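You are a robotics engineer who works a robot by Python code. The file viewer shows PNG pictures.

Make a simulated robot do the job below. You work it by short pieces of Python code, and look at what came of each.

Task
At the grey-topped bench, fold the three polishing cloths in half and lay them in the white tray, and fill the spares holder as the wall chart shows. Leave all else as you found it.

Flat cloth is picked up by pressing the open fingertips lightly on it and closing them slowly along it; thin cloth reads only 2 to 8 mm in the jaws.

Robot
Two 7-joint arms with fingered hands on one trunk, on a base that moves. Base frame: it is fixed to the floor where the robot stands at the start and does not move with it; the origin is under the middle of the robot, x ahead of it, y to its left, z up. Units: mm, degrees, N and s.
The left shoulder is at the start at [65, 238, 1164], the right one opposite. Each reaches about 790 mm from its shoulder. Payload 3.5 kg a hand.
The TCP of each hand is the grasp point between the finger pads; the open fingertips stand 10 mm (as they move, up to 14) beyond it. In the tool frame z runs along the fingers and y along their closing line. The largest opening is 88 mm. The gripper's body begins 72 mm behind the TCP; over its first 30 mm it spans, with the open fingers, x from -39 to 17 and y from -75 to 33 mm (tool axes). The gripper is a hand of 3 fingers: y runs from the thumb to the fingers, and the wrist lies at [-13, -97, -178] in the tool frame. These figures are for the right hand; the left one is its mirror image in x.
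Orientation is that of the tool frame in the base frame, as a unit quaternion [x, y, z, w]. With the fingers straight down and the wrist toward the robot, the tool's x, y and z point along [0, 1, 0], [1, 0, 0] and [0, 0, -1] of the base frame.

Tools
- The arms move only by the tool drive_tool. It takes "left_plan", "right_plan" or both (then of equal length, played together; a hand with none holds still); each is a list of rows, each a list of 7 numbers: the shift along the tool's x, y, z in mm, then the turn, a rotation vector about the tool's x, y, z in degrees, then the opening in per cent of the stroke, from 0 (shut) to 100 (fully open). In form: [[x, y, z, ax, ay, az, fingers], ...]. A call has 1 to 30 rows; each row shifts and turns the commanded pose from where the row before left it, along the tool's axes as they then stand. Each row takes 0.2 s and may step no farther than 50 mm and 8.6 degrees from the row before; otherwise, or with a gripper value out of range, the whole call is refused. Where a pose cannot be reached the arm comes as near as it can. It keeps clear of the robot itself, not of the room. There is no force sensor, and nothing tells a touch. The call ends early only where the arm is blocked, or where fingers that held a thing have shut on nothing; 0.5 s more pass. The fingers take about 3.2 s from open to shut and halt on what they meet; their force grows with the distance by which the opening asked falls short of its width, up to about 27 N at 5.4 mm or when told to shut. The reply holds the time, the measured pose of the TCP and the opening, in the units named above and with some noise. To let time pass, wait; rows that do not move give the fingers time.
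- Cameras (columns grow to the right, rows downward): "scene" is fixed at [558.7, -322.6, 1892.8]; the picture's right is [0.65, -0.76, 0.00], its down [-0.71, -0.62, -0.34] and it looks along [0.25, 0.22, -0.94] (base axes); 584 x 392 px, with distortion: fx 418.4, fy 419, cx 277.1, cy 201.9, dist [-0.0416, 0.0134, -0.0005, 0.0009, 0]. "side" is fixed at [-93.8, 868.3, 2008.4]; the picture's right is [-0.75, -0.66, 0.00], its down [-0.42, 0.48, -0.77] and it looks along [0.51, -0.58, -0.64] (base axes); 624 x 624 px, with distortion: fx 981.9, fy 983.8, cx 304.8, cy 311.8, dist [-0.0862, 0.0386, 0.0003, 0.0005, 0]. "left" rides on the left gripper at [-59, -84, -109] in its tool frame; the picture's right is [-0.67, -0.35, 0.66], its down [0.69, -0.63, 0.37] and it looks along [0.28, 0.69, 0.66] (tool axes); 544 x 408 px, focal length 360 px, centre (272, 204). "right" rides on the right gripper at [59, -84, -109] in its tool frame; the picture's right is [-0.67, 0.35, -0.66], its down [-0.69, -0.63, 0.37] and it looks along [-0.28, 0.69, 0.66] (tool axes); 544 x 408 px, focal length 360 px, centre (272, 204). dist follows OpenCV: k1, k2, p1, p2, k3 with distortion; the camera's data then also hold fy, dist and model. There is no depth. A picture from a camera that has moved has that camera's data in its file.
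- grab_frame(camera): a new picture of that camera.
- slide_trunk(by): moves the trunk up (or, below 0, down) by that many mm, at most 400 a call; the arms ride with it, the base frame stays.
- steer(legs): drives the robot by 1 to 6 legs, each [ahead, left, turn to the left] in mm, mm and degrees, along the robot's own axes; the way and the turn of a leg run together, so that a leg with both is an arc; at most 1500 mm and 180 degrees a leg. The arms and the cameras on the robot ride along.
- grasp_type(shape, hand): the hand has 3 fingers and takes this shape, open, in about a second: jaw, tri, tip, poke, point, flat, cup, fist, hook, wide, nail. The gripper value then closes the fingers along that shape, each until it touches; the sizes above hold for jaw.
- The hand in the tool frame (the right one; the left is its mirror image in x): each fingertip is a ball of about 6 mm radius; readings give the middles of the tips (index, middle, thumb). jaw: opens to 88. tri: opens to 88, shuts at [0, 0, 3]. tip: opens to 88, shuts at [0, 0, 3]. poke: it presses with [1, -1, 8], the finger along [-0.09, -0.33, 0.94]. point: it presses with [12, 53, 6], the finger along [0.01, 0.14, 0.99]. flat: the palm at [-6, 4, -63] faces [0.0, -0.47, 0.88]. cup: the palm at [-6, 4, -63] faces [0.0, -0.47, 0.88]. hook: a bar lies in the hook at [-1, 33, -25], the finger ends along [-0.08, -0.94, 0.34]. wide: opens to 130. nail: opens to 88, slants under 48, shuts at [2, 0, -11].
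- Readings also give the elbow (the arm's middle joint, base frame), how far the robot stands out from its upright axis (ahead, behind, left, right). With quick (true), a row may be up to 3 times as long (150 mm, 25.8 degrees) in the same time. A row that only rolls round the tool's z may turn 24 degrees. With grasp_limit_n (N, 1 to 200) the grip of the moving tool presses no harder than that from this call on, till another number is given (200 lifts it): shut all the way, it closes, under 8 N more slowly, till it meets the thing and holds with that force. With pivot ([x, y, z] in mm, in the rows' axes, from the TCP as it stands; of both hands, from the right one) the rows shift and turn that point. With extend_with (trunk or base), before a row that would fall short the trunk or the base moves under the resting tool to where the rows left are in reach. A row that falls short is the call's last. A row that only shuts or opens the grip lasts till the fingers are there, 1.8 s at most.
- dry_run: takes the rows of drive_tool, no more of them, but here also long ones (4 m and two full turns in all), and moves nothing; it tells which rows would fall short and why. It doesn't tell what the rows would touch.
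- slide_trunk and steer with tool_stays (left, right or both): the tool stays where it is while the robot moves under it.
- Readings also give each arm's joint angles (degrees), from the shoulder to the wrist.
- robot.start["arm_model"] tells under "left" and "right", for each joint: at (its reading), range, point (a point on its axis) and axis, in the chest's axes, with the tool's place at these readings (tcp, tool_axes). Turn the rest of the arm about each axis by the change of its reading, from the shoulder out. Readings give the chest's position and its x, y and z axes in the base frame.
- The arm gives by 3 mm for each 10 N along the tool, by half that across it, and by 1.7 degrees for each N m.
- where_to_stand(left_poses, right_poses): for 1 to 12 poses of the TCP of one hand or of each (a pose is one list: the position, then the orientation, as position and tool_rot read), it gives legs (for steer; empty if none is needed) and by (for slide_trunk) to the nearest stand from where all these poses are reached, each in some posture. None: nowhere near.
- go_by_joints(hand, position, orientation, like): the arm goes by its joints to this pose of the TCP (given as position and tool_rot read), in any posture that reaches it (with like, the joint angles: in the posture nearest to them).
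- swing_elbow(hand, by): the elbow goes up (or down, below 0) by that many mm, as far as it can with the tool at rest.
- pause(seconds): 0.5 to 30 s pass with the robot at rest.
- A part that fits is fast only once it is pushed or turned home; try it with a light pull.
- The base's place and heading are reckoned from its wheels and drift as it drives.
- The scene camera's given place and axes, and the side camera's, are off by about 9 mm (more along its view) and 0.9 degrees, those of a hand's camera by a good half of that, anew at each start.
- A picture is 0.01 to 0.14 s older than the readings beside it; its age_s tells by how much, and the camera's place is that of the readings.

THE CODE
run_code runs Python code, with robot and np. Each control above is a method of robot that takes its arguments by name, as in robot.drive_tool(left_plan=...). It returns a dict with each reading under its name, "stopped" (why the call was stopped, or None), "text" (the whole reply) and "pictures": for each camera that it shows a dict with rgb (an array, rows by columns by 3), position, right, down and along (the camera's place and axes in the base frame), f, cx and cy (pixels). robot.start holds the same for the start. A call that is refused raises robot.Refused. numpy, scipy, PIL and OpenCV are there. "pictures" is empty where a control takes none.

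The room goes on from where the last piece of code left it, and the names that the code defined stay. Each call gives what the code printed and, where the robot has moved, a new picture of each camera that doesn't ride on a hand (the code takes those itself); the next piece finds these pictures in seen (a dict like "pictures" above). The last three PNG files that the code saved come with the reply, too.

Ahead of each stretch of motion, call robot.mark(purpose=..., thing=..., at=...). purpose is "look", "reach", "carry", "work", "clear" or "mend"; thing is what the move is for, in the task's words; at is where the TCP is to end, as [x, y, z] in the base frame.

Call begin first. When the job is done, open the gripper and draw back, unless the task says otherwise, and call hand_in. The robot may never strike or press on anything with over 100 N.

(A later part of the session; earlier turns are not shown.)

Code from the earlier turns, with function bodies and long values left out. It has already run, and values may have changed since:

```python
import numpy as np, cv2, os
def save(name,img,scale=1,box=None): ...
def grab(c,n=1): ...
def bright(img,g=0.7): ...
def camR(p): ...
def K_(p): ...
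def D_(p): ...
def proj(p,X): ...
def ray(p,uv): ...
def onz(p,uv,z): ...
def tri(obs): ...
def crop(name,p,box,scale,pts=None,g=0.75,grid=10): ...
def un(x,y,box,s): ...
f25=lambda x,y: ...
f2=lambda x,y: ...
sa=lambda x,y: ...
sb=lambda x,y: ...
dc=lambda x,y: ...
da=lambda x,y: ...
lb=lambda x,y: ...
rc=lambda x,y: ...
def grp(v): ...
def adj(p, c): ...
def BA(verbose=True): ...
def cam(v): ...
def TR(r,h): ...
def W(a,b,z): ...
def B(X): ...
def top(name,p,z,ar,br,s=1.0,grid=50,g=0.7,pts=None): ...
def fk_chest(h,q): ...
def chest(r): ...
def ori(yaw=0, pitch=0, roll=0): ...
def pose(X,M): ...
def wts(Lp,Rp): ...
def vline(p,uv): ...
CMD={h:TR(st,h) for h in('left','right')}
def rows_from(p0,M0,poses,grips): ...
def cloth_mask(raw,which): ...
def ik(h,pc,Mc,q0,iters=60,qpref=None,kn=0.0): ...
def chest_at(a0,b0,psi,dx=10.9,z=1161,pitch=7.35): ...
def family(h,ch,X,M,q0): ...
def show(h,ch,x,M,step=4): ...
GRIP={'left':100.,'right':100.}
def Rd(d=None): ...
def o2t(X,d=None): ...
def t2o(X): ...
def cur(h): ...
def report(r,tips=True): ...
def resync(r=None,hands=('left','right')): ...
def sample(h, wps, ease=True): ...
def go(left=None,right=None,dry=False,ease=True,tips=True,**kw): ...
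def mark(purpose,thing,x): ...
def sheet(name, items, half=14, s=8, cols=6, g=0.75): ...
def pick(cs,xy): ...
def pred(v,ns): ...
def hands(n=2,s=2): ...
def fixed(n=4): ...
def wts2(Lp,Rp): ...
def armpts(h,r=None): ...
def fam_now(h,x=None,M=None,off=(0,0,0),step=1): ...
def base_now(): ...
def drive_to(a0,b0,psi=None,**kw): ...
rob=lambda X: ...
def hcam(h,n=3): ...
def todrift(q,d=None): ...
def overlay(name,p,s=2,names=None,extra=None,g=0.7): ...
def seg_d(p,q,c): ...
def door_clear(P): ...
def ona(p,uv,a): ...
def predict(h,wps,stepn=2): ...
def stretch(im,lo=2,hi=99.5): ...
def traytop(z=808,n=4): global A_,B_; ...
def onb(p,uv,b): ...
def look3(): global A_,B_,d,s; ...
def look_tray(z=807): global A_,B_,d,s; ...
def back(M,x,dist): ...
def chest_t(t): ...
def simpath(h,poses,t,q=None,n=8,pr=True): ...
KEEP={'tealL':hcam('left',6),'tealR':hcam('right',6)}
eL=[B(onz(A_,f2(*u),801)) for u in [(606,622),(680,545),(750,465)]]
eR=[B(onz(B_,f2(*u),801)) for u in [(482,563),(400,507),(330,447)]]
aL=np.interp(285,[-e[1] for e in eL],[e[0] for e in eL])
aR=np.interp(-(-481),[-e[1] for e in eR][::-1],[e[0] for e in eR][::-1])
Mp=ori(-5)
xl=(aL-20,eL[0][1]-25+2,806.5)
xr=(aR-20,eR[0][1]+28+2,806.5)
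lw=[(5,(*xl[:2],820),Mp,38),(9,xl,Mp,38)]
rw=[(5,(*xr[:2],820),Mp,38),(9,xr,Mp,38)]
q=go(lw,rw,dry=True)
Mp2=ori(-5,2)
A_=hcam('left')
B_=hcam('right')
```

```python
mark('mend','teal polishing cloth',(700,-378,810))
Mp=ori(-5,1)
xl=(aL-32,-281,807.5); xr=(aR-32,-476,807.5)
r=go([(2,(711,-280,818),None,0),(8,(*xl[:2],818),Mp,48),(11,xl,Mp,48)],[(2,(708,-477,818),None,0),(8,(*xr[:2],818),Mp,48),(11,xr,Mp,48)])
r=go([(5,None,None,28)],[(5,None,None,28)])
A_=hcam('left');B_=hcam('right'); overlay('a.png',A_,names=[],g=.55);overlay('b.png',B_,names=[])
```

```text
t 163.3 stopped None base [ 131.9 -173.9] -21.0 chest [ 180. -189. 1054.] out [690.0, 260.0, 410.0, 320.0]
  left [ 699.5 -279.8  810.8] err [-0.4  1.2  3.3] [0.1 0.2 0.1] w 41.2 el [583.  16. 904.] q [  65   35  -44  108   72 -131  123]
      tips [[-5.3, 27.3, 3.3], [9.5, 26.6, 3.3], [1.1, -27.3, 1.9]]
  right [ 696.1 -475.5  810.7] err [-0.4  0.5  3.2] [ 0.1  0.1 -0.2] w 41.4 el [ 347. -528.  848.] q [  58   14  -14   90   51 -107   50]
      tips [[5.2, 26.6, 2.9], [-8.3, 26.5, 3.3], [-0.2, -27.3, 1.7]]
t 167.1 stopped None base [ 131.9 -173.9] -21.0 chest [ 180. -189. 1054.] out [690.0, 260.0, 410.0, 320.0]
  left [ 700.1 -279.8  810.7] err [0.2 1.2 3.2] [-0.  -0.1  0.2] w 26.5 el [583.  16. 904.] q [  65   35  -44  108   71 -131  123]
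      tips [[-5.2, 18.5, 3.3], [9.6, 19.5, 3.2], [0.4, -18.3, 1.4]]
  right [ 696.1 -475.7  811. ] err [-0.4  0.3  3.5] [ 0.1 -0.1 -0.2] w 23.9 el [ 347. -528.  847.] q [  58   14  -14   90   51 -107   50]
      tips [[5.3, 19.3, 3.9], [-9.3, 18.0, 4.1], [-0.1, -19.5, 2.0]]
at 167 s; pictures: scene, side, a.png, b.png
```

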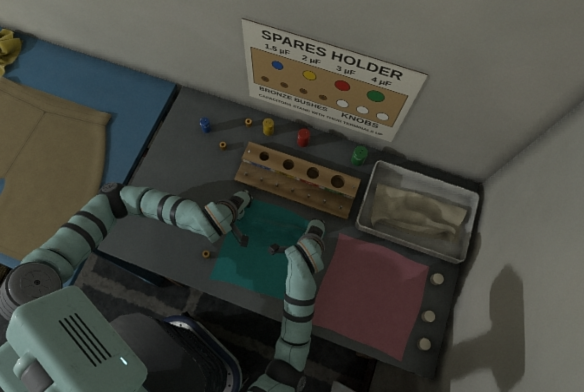

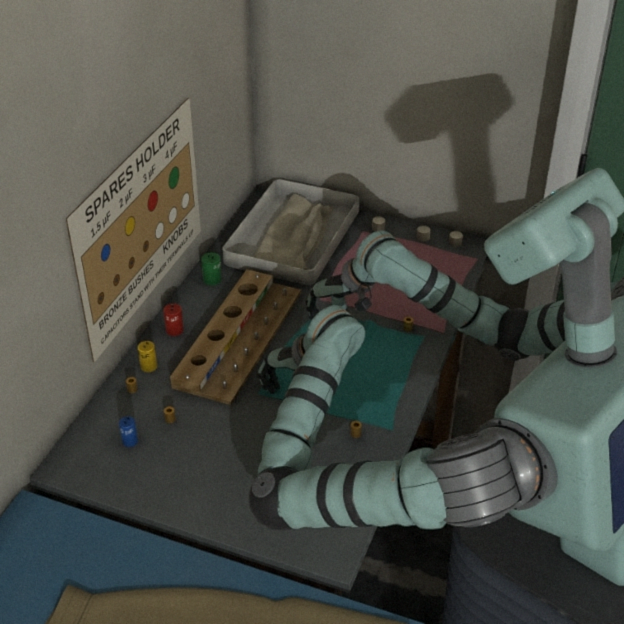

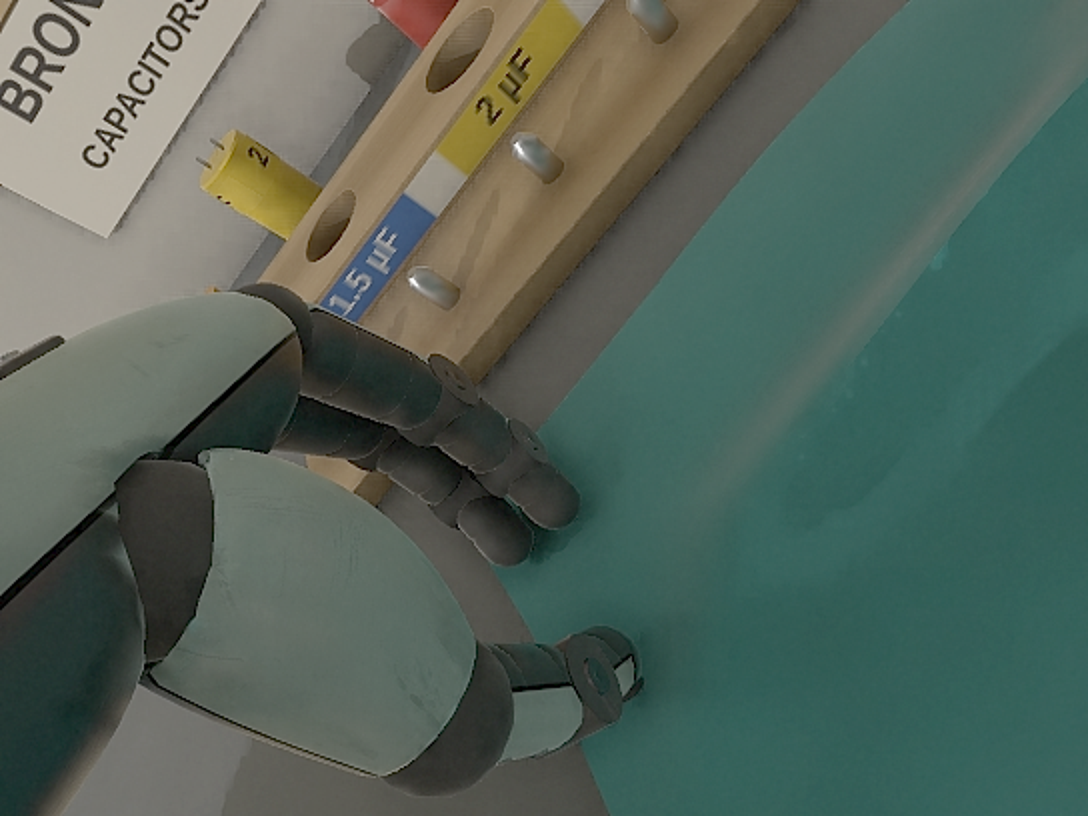

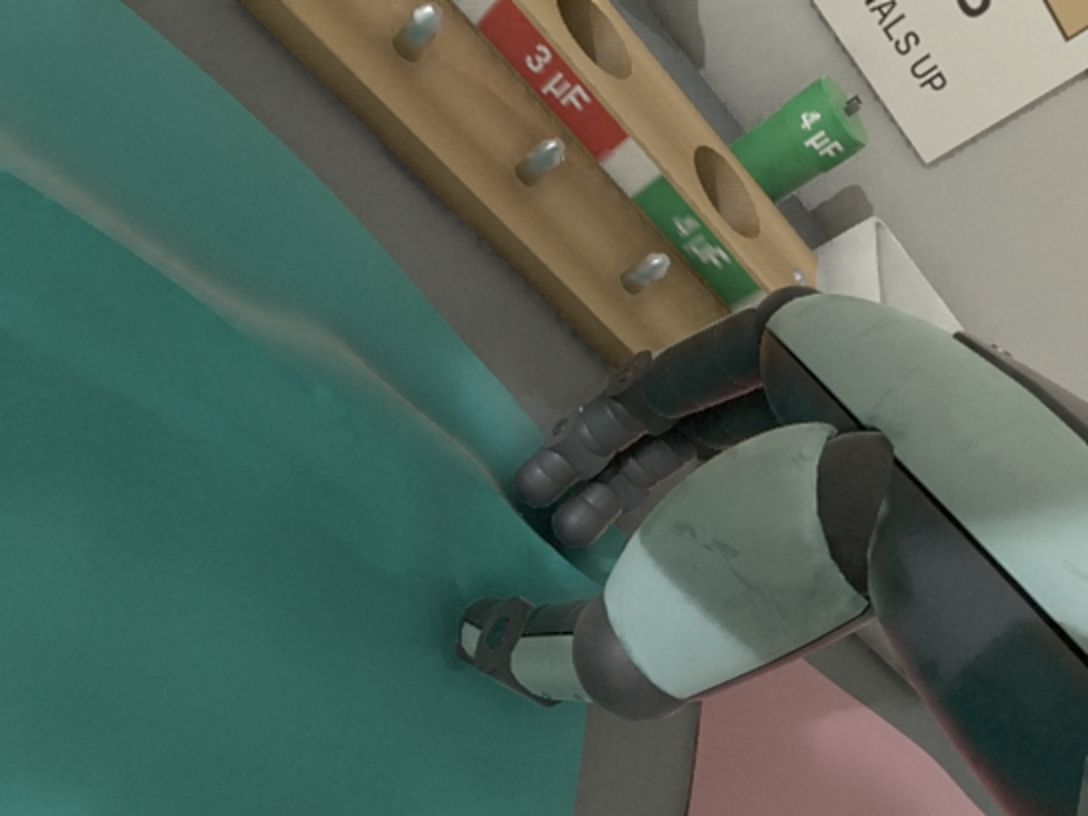

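```python
import inspect
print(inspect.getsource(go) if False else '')
print(CMD, GRIP)
mark('reach','teal polishing cloth',(698,-378,807.5))
for g in (24,20,16):
    r=go(left=[(1,None,None,g)],right=[(1,None,None,g)])
hands()
```

```text
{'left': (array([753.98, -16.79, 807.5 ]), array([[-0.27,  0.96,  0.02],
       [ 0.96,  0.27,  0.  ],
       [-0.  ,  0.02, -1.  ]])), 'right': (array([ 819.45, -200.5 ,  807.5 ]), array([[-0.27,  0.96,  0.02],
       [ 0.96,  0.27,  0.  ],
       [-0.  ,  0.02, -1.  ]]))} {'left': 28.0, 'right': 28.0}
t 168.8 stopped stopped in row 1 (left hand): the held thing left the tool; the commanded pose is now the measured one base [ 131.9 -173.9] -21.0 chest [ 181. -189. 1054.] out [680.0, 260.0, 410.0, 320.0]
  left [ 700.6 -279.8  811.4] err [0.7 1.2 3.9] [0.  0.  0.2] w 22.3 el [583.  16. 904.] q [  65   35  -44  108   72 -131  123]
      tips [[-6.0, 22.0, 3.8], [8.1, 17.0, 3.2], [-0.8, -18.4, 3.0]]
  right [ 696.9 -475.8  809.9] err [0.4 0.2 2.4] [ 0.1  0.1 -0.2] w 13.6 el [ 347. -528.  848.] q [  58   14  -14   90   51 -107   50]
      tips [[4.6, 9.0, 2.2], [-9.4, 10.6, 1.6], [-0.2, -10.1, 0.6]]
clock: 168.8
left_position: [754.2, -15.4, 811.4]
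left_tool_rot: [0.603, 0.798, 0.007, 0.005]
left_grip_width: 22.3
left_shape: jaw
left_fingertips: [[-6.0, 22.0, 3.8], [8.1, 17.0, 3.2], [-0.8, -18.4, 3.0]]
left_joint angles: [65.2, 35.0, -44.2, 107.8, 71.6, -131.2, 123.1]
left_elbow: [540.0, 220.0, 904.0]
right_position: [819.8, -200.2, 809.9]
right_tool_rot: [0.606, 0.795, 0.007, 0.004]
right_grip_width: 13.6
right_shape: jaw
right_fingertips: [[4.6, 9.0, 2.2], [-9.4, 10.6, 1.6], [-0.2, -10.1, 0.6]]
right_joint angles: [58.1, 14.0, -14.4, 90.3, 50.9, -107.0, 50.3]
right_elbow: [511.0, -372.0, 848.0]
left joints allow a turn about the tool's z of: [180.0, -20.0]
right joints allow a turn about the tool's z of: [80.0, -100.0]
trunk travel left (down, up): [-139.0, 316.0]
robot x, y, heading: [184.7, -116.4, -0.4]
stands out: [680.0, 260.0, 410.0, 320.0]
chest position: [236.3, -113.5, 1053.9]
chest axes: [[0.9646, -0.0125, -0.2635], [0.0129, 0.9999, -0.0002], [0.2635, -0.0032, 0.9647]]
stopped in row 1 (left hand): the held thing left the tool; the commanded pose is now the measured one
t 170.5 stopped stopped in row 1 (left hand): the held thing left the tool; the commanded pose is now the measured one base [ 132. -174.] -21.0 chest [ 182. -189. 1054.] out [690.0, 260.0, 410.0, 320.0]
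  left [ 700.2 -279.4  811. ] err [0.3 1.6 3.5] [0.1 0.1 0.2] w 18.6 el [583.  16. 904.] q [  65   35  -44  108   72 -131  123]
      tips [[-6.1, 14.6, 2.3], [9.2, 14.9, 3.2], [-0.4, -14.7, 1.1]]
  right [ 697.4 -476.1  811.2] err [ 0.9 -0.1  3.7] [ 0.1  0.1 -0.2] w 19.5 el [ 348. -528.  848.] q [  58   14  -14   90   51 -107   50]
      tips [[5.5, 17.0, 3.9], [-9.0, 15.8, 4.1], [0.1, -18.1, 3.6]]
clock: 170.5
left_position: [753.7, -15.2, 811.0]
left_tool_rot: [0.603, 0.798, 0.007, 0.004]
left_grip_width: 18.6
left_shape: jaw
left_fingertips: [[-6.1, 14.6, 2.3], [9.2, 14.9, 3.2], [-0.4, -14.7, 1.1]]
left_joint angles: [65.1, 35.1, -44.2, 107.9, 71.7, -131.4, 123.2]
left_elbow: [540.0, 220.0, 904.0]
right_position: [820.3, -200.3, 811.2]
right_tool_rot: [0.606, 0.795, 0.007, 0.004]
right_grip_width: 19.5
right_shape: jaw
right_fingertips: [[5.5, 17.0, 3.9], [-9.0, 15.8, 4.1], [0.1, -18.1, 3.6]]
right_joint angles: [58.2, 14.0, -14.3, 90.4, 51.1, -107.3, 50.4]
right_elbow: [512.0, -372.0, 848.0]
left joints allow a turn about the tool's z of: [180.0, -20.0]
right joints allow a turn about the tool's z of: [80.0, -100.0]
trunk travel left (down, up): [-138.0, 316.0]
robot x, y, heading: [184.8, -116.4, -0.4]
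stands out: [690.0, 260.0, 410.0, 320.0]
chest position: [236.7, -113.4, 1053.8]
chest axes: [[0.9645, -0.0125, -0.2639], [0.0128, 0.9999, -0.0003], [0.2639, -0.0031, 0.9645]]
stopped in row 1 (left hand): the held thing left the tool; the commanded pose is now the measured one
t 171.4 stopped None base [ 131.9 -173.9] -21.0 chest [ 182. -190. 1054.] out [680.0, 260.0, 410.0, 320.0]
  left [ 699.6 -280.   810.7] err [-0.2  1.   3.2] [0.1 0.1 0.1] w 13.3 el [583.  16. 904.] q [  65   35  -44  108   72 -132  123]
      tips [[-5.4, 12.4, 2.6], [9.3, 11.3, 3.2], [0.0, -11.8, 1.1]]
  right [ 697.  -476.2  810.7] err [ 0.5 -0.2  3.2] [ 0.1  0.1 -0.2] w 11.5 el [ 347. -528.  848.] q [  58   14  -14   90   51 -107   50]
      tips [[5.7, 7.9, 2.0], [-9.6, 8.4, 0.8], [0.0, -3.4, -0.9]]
at 172 s; pictures: scene, side, a.png, b.png
```

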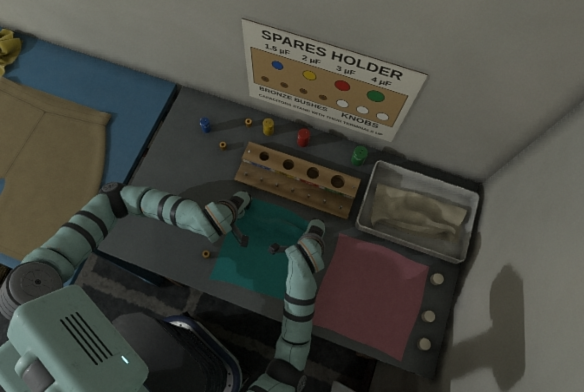

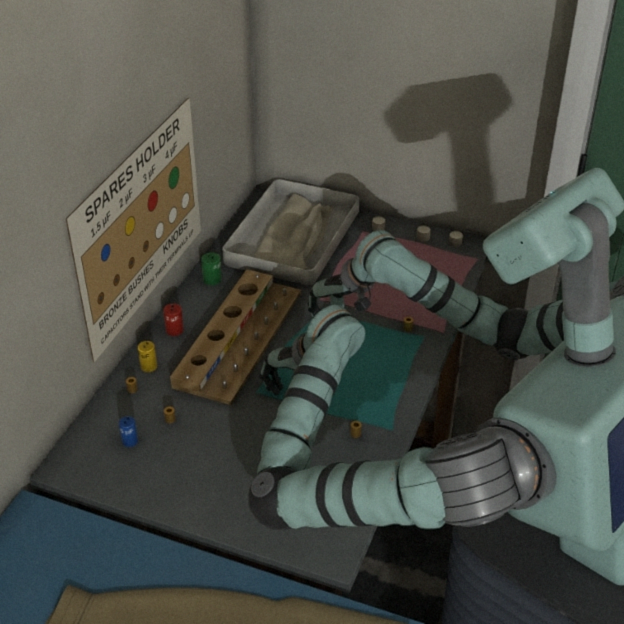

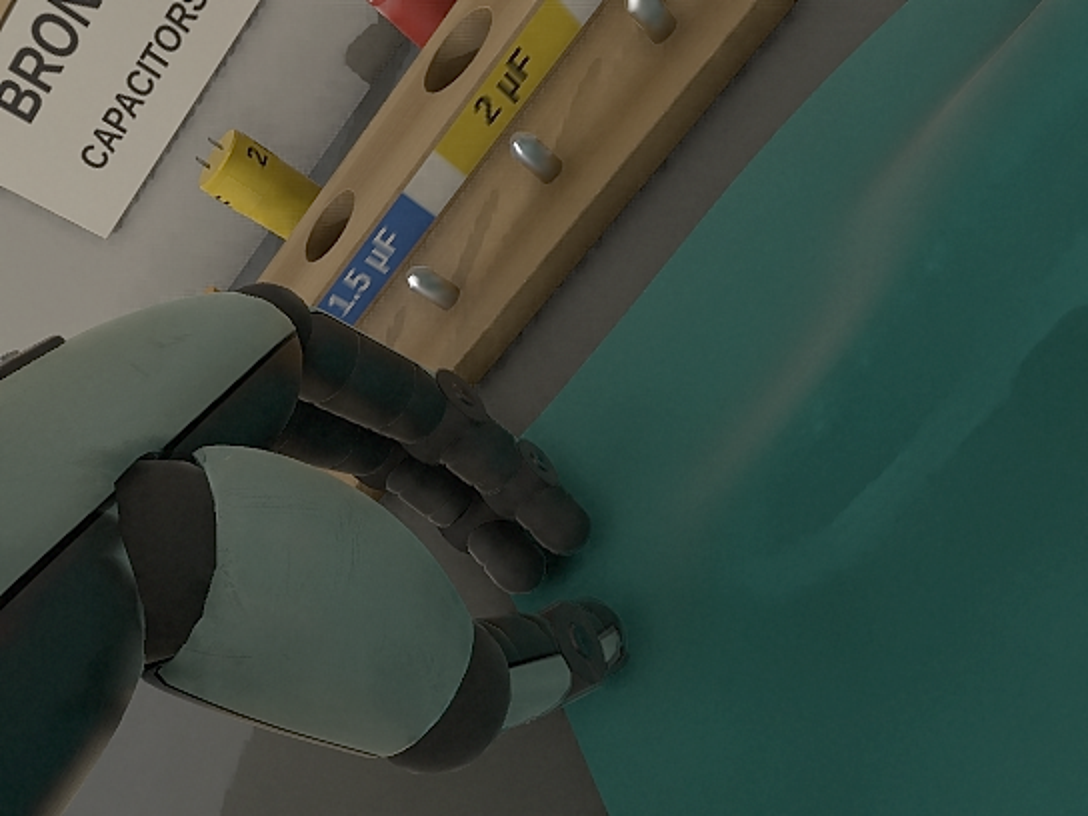

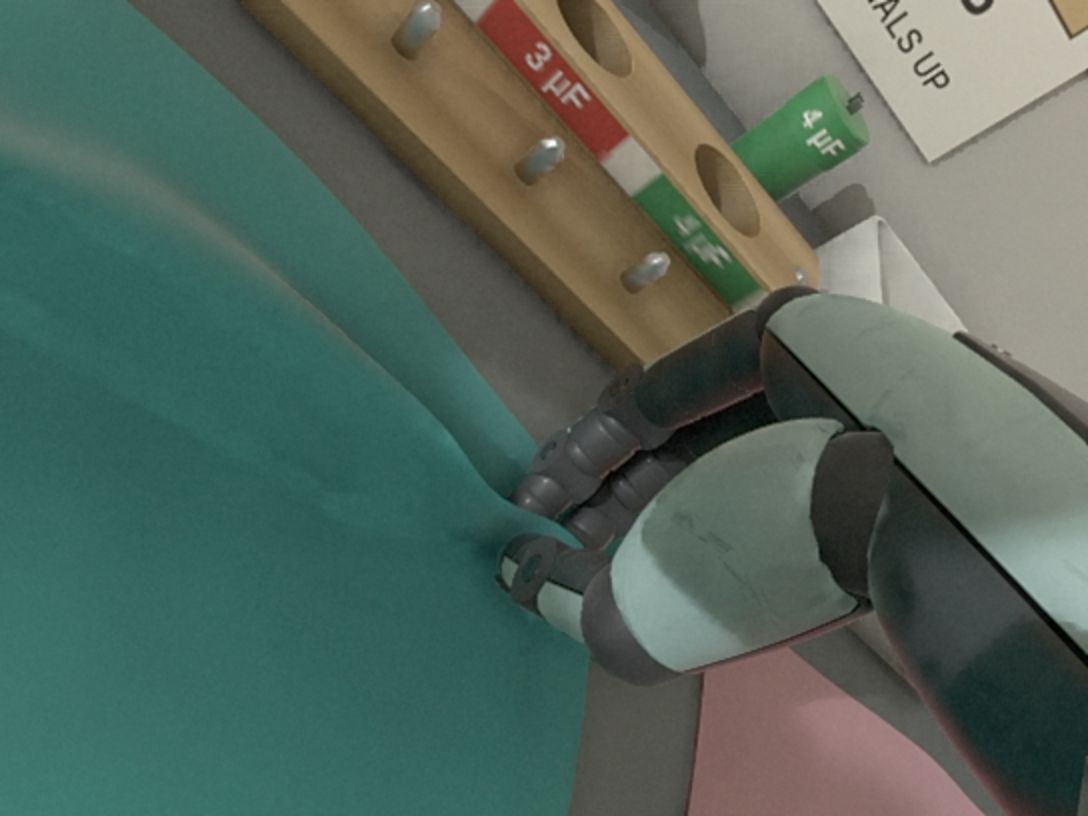

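```python
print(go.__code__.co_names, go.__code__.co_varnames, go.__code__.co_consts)
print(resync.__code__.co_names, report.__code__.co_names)
print({h:B(CMD[h][0]) for h in CMD}, GRIP)
import dis
dis.dis(go)
```

```text
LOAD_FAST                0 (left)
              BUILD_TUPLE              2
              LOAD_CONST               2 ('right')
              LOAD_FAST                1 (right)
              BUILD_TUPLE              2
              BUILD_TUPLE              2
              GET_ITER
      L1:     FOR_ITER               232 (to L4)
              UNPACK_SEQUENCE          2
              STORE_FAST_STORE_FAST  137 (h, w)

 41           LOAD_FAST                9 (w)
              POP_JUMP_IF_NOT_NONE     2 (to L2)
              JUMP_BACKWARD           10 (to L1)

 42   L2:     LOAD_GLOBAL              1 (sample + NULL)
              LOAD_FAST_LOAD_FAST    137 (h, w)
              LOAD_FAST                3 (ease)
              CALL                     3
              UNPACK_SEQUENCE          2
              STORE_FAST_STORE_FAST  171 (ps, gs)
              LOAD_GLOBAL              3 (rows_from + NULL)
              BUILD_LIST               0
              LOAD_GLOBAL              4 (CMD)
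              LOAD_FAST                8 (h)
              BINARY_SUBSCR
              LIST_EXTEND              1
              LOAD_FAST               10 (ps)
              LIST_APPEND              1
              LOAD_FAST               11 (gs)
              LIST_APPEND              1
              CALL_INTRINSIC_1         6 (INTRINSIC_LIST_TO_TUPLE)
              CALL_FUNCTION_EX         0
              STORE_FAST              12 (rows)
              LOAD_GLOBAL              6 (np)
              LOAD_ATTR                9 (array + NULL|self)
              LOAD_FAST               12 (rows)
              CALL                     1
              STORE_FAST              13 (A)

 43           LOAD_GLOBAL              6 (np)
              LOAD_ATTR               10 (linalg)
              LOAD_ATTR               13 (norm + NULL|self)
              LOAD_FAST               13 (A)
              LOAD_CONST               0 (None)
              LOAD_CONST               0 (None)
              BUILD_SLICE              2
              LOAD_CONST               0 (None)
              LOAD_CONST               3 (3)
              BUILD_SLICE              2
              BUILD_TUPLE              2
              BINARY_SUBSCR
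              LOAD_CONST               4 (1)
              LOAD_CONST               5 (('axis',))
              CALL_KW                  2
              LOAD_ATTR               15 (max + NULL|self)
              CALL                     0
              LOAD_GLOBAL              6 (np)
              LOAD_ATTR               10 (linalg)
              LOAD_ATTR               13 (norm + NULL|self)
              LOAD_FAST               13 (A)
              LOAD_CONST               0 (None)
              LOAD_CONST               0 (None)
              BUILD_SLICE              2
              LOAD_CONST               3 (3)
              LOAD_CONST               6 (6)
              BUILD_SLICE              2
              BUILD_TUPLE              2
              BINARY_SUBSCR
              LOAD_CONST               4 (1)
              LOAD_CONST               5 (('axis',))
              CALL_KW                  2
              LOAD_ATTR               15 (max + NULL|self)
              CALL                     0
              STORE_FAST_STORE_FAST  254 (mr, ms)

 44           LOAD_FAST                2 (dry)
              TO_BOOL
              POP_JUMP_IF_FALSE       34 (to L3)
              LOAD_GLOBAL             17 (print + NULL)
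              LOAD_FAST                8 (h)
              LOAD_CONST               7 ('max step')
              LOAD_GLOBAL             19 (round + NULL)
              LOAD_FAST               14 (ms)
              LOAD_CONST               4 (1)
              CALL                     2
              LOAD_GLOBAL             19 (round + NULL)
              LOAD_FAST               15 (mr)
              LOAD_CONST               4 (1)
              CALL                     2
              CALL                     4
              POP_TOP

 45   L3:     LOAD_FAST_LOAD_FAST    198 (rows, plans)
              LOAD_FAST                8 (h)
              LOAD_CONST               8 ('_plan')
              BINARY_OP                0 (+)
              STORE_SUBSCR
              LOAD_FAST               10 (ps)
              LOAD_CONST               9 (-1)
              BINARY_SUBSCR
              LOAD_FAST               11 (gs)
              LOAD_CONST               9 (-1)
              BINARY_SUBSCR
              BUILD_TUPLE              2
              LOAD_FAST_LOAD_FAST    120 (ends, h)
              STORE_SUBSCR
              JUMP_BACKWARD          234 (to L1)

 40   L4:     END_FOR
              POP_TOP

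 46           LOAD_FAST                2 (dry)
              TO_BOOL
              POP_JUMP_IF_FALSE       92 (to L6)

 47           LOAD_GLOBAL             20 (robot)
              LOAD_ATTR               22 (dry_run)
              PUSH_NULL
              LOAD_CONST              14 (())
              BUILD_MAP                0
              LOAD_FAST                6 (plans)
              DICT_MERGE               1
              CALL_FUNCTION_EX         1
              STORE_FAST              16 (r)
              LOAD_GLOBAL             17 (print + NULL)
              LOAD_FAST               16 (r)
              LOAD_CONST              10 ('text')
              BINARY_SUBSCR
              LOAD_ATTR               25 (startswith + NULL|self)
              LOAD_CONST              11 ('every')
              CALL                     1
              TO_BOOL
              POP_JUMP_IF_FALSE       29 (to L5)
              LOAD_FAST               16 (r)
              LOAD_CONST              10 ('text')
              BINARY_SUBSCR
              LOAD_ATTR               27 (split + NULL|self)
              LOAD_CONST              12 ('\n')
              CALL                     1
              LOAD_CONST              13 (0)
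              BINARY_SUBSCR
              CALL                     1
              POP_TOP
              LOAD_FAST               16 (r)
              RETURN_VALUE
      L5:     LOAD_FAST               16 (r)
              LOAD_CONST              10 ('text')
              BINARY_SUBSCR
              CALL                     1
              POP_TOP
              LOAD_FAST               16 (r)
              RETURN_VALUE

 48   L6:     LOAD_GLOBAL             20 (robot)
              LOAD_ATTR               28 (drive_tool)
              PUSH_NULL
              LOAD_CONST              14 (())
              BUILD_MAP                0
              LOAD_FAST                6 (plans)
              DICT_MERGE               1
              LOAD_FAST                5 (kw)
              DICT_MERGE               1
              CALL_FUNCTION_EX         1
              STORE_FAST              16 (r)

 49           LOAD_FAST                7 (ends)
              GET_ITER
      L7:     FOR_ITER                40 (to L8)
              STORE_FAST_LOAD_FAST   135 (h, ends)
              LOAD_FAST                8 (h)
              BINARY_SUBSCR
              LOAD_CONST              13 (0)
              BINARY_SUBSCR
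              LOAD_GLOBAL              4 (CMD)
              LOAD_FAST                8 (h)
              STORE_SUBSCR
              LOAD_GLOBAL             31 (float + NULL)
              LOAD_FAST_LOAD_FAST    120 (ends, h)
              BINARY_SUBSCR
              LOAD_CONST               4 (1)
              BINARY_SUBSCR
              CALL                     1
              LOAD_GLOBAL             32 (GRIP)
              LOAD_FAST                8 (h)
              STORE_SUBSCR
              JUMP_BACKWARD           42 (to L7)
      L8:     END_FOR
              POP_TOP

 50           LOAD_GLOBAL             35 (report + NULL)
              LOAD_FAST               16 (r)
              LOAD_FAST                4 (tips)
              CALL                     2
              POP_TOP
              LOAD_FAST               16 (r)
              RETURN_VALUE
at 172 s; pictures: none, as the robot has not moved
```

```python
from scipy.spatial.transform import Rotation as Rot
CMD['left']=(np.array([753.7,-15.2,811.0]),Rot.from_quat([0.603,0.798,0.007,0.004]).as_matrix())
CMD['right']=(np.array([820.3,-200.3,811.2]),Rot.from_quat([0.606,0.795,0.007,0.004]).as_matrix())
_go0=go
def go(left=None,right=None,dry=False,ease=True,tips=True,**kw):
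    r=_go0(left=left,right=right,dry=dry,ease=ease,tips=tips,**kw)
    if not dry and r.get('stopped'):
        g=dict(GRIP); resync(); GRIP.update(g); print('** resynced')
    return r
vL=hcam('left',3); vR=hcam('right',3)
for p in [(700,510),(770,410),(830,320),(880,210),(950,110),(1030,10)]:
    print(p,[np.round(B(onz(vL,f2(p),z)),0) if False else np.round(onz(vL,f2(p),z),0) for z in (804,812)])
top('a.png',vL,806,(620,780),(-480,-230),4,20,1.6)
top('b.png',vR,806,(620,780),(-540,-290),4,20,1.6)
```

```text
Traceback (most recent call last):
  File "code78", line 12, in <module>
    print(p,[np.round(B(onz(vL,f2(p),z)),0) if False else np.round(onz(vL,f2(p),z),0) for z in (804,812)])
                                                                          ~~^^^
TypeError: <lambda>() missing 1 required positional argument: 'y'
at 172 s; pictures: none, as the robot has not moved
```

```python
for p in [(700,510),(770,410),(830,320),(880,210),(950,110),(1030,10)]:
    print(p,[np.round(onz(vL,f2(*p),z),0) for z in (804,812)])
top('a.png',vL,806,(620,780),(-480,-230),4,20,1.6)
top('b.png',vR,806,(620,780),(-540,-290),4,20,1.6)
```

```text
<lambda> (x, y)
(700, 510) [array([754., -46., 804.]), array([750., -50., 812.])]
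(770, 410) [array([766., -65., 804.]), array([761., -67., 812.])]
(830, 320) [array([777., -82., 804.]), array([771., -83., 812.])]
(880, 210) [array([792., -98., 804.]), array([785., -98., 812.])]
(950, 110) [array([ 803., -116.,  804.]), array([ 796., -115.,  812.])]
(1030, 10) [array([ 813., -135.,  804.]), array([ 804., -132.,  812.])]
at 172 s; pictures: a.png, b.png
```

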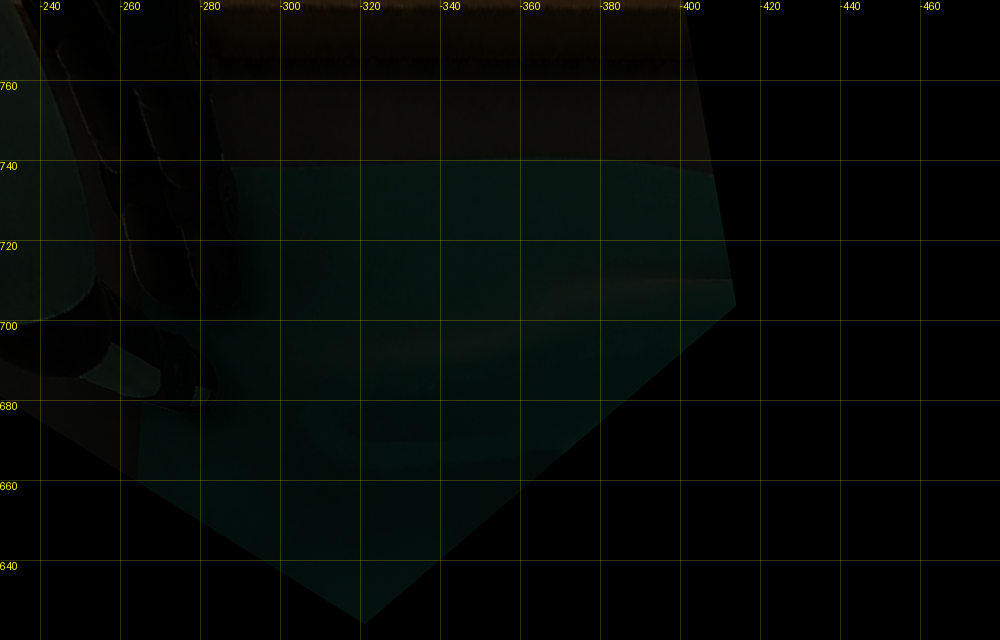

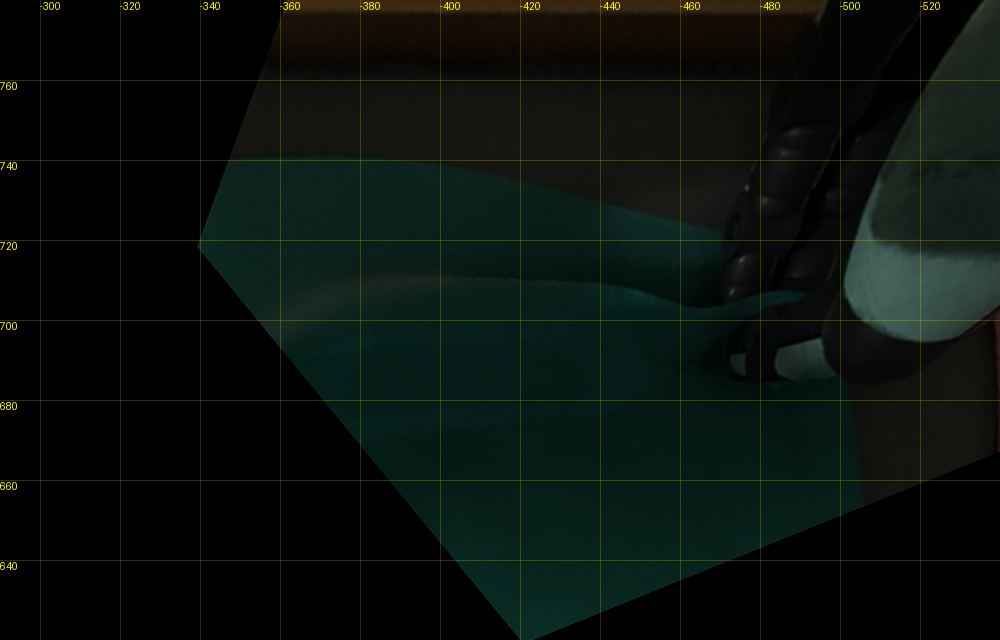

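```python
mark('reach','teal polishing cloth',(694,-301,824))
r=go(right=[(1,None,None,0)])
r=go(left=[(2,(700,-282,822),None,24),(7,(694,-301,826),Mp,54),(8,None,None,54)],right=[(3,None,None,0),(8,(697,-476,828),Mp,0)])
hands()
```

```text
t 172.5 stopped None base [ 131.9 -173.9] -21.0 chest [ 182. -190. 1054.] out [680.0, 260.0, 410.0, 320.0]
  left [ 699.9 -280.   811.3] err [-0.2 -0.6  0.3] [ 0.  -0.  -0.2] w 13.4 el [583.  16. 904.] q [  65   35  -44  108   72 -132  123]
      tips [[-4.9, 12.9, 2.6], [8.8, 12.4, 3.4], [0.2, -13.6, 3.4]]
  right [ 697.1 -476.   810.5] err [-0.3  0.1 -0.7] [0. 0. 0.] w 5.0 el [ 347. -528.  848.] q [  58   14  -14   90   51 -107   50]
      tips [[5.1, 7.5, 1.7], [-9.2, 5.5, 2.0], [0.0, -2.8, 0.3]]
t 174.6 stopped None base [ 131.9 -173.9] -21.0 chest [ 182. -190. 1054.] out [680.0, 260.0, 380.0, 320.0]
  left [ 693.6 -301.8  825.4] err [-0.4 -0.8 -0.6] [0.1 0.1 0.1] w 45.4 el [586.  -8. 911.] q [  68   32  -45  106   75 -136  127]
      tips [[-5.0, 30.0, 3.0], [8.4, 30.0, 2.7], [-0.2, -30.0, 2.3]]
  right [ 696.8 -476.2  827.5] err [-0.2 -0.2 -0.5] [ 0.1  0.1 -0.2] w 0.8 el [ 354. -527.  854.] q [  60   14  -13   91   53 -111   52]
      tips [[5.7, 6.4, 2.8], [-11.5, 5.2, 1.9], [-1.7, -2.1, 0.0]]
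at 175 s; pictures: scene, side, a.png, b.png
```

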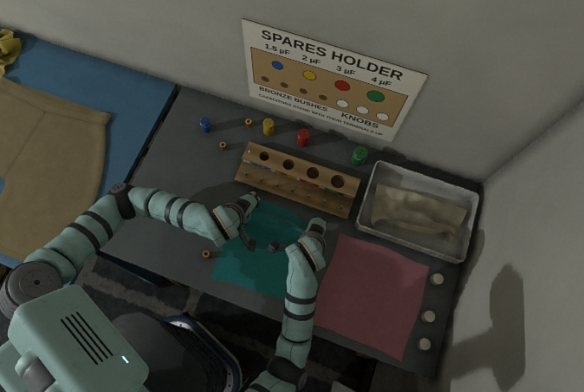

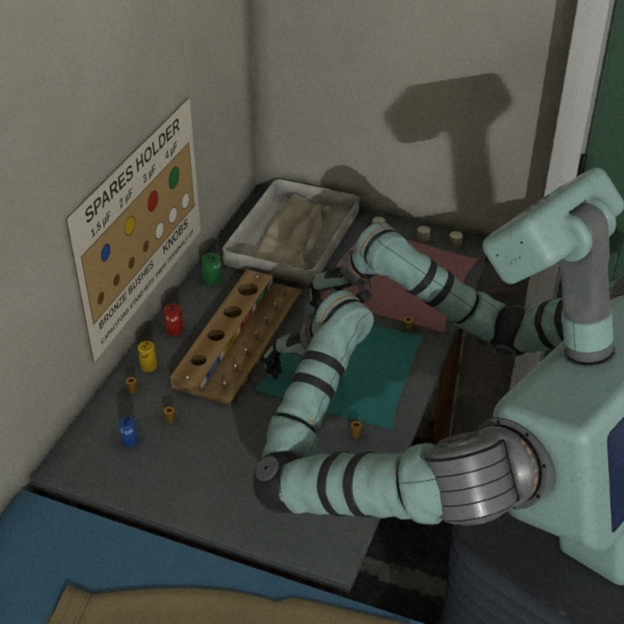

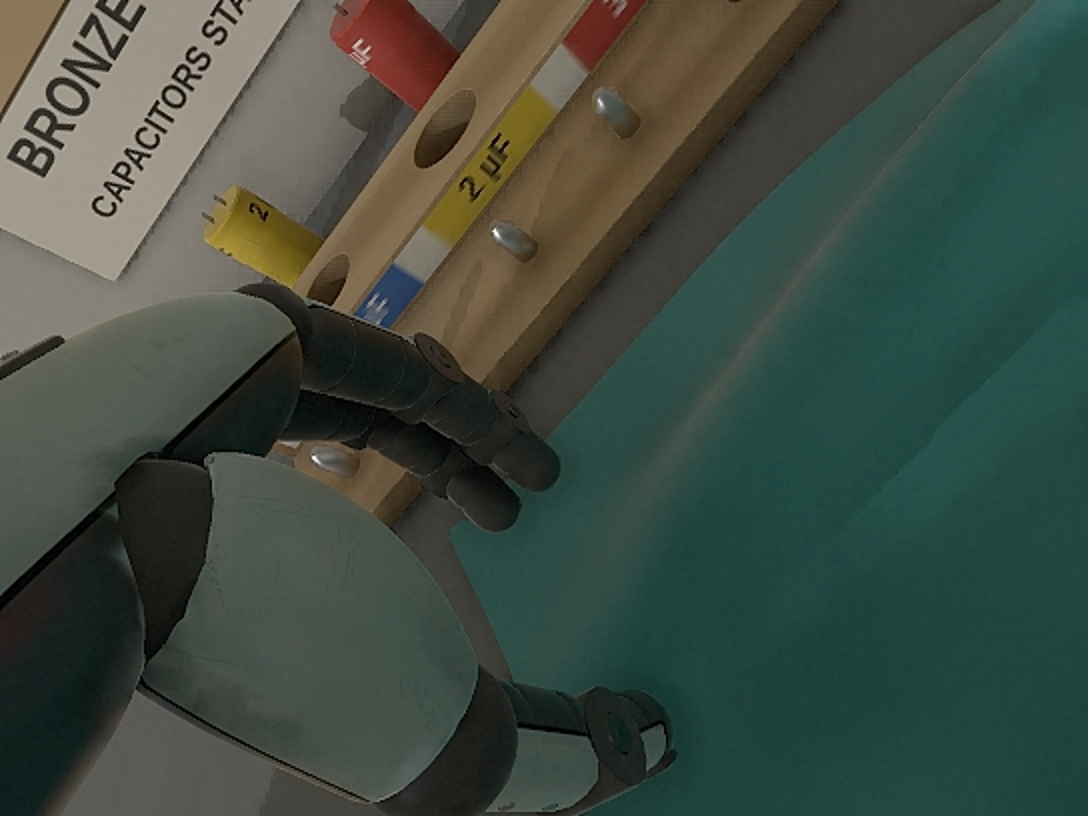

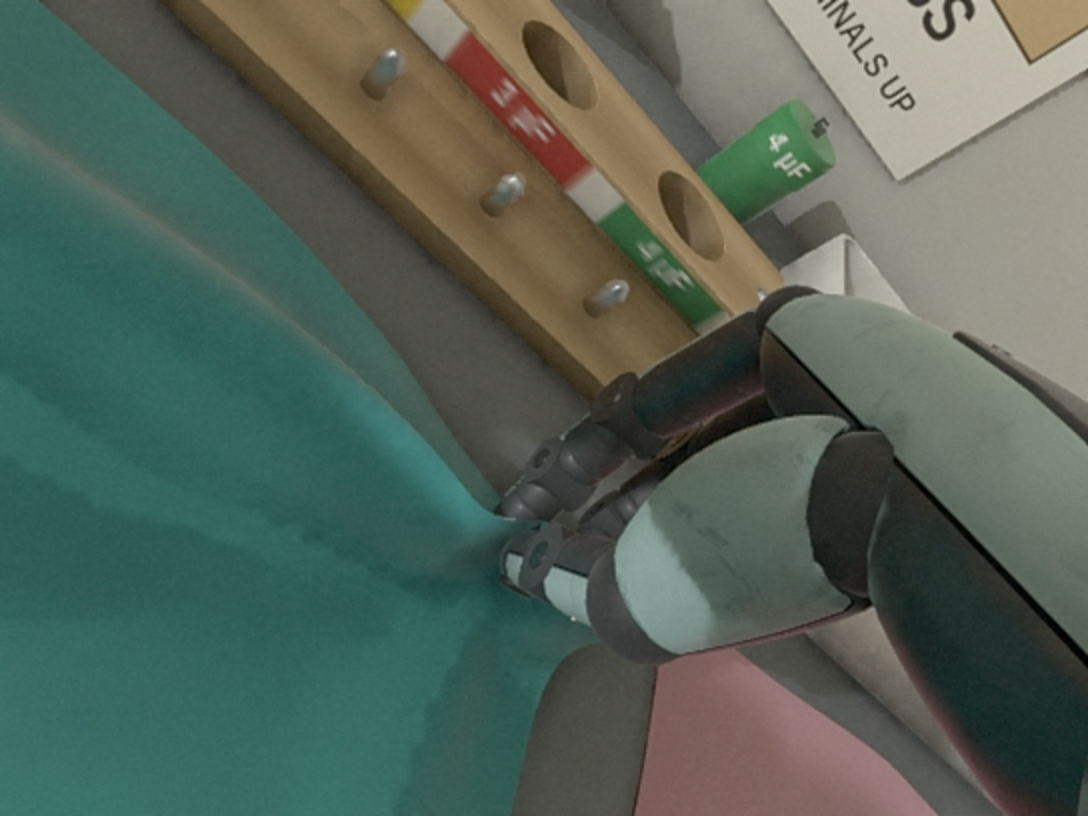

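```python
vL=hcam('left',3); vR=hcam('right',3)
for p in [(560,660),(600,560),(650,480),(720,385),(800,280),(900,155)]:
    print(p,[np.round(B(onz(vL,f2(*p),z)),0) for z in (804,812,820)])
print('corner',np.round(B(onz(vL,f2(451,533),802)),1),'edge',np.round(B(onz(vL,f2(620,370),802)),1))
top('a.png',vL,803,(620,780),(-480,-230),4,20,0.5)
```

```text
(560, 660) [array([ 692., -281.,  804.]), array([ 687., -286.,  812.]), array([ 682., -291.,  820.])]
(600, 560) [array([ 703., -302.,  804.]), array([ 697., -306.,  812.]), array([ 691., -309.,  820.])]
(650, 480) [array([ 708., -323.,  804.]), array([ 702., -325.,  812.]), array([ 696., -327.,  820.])]
(720, 385) [array([ 712., -349.,  804.]), array([ 706., -349.,  812.]), array([ 699., -350.,  820.])]
(800, 280) [array([ 716., -377.,  804.]), array([ 709., -376.,  812.]), array([ 702., -374.,  820.])]
(900, 155) [array([ 719., -409.,  804.]), array([ 712., -406.,  812.]), array([ 705., -402.,  820.])]
corner [ 748.5 -266.9  802. ] edge [ 741.  -334.3  802. ]
at 175 s; pictures: a.png
```

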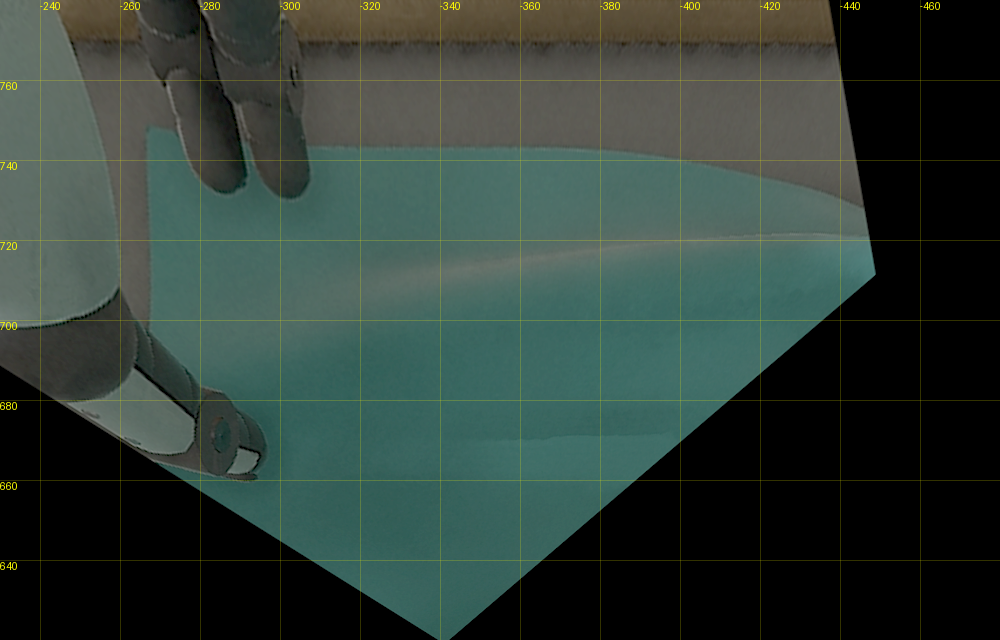

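```python
mark('reach','teal polishing cloth',(697,-299,808))
r=go(left=[(4,(697,-299,808),Mp,54)]+[(5+i,None,None,g) for i,g in enumerate((49,44,39,34,29))],tips=True)
hands()
```

```text
t 178.8 stopped None base [ 131.9 -174. ] -21.0 chest [ 181. -190. 1054.] out [680.0, 260.0, 390.0, 320.0]
  left [ 696.4 -299.   808.5] err [-0.6  0.   0.5] [ 0.1 -0.1  0.1] w 15.7 el [583.  -2. 903.] q [  67   32  -46  105   70 -132  124]
      tips [[-4.4, 8.5, 0.4], [8.5, 12.3, 0.8], [-1.1, -3.1, -2.4]]
  right [ 696.4 -476.1  827.8] err [-0.6 -0.1 -0.2] [ 0.   0.  -0.2] w 0.8 el [ 354. -527.  854.] q [  60   14  -13   91   53 -111   52]
      tips [[5.0, 6.2, 2.7], [-5.8, 6.2, 2.8], [0.6, -0.9, 0.8]]
at 179 s; pictures: scene, side, a.png, b.png
```

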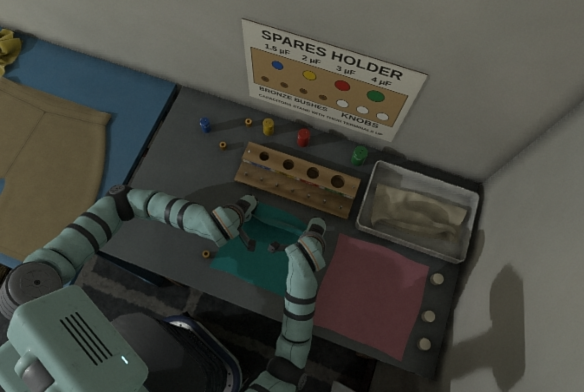

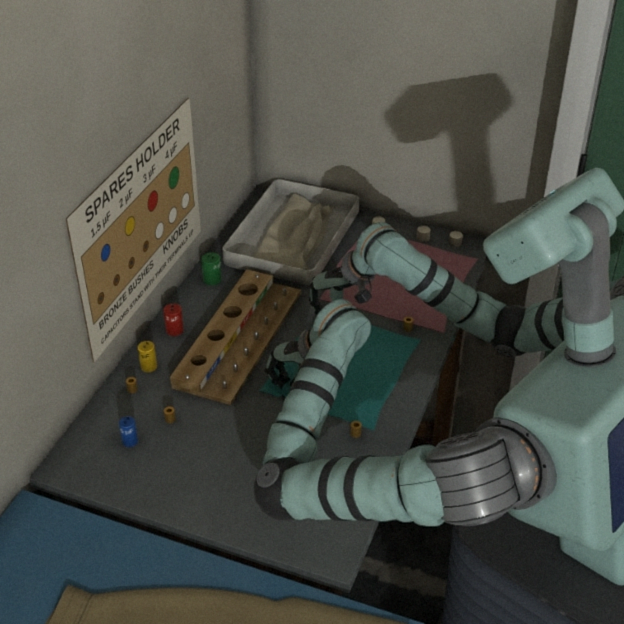

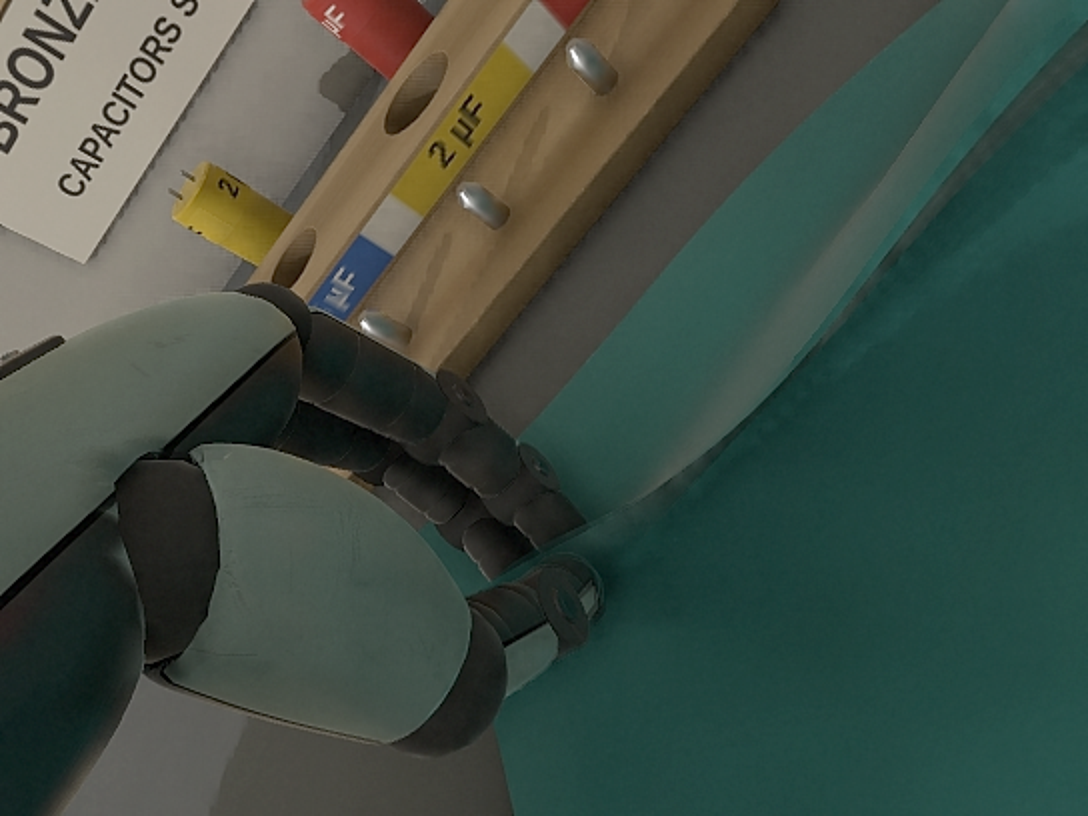

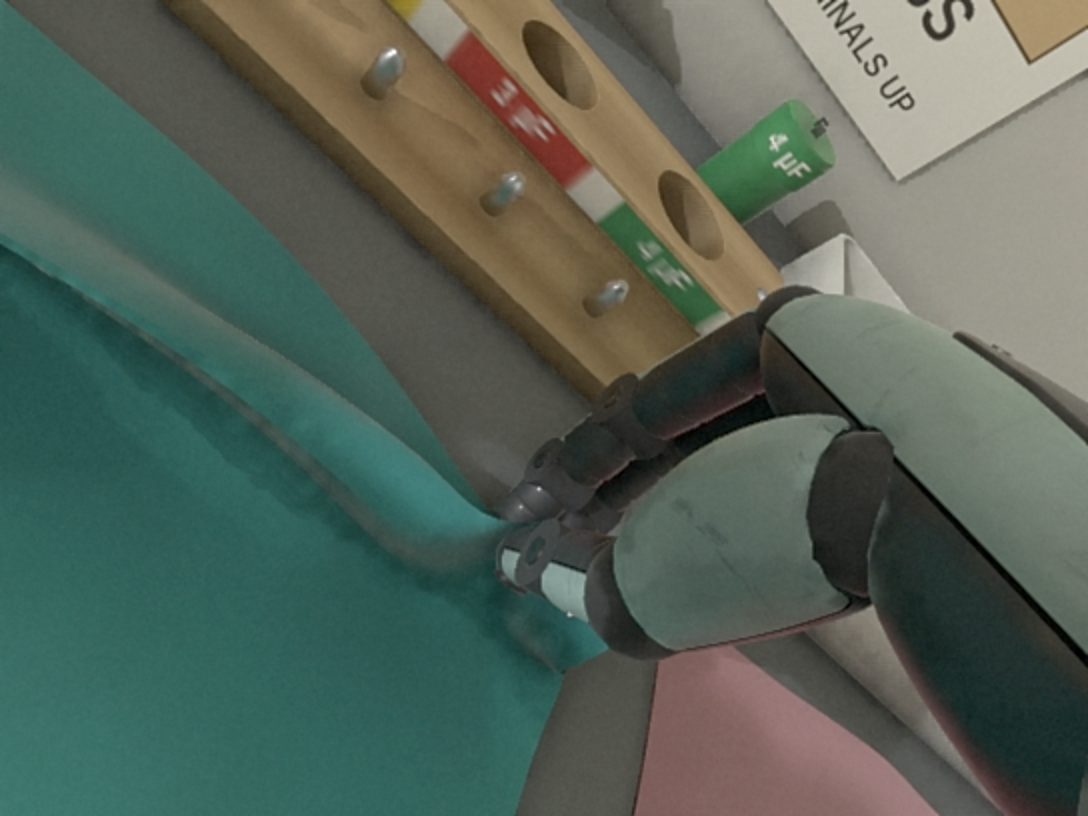

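```python
r=go(left=[(1,None,None,0)])
s,d=fixed(4)
top('a.png',s,802,(440,800),(-600,-180),2.5,20,0.6)
top('b.png',d,802,(440,800),(-600,-180),2.5,20,0.6)
```

```text
t 179.9 stopped None base [ 131.9 -173.9] -21.0 chest [ 182. -189. 1054.] out [680.0, 260.0, 390.0, 320.0]
  left [ 697.3 -298.1  808.9] err [0.3 0.9 0.9] [ 0.1 -0.1  0.2] w 7.6 el [583.  -2. 904.] q [  67   32  -46  105   70 -132  124]
      tips [[-6.5, 7.0, 2.0], [9.1, 6.7, 0.9], [-1.9, -1.5, -1.4]]
  right [ 696.6 -475.8  827.6] err [-0.4  0.2 -0.4] [ 0.1  0.1 -0.2] w 0.8 el [ 354. -527.  854.] q [  60   14  -13   91   53 -111   52]
      tips [[5.0, 6.2, 2.7], [-5.8, 6.2, 2.8], [0.6, -0.9, 0.8]]
at 180 s; pictures: scene, side, a.png, b.png
```

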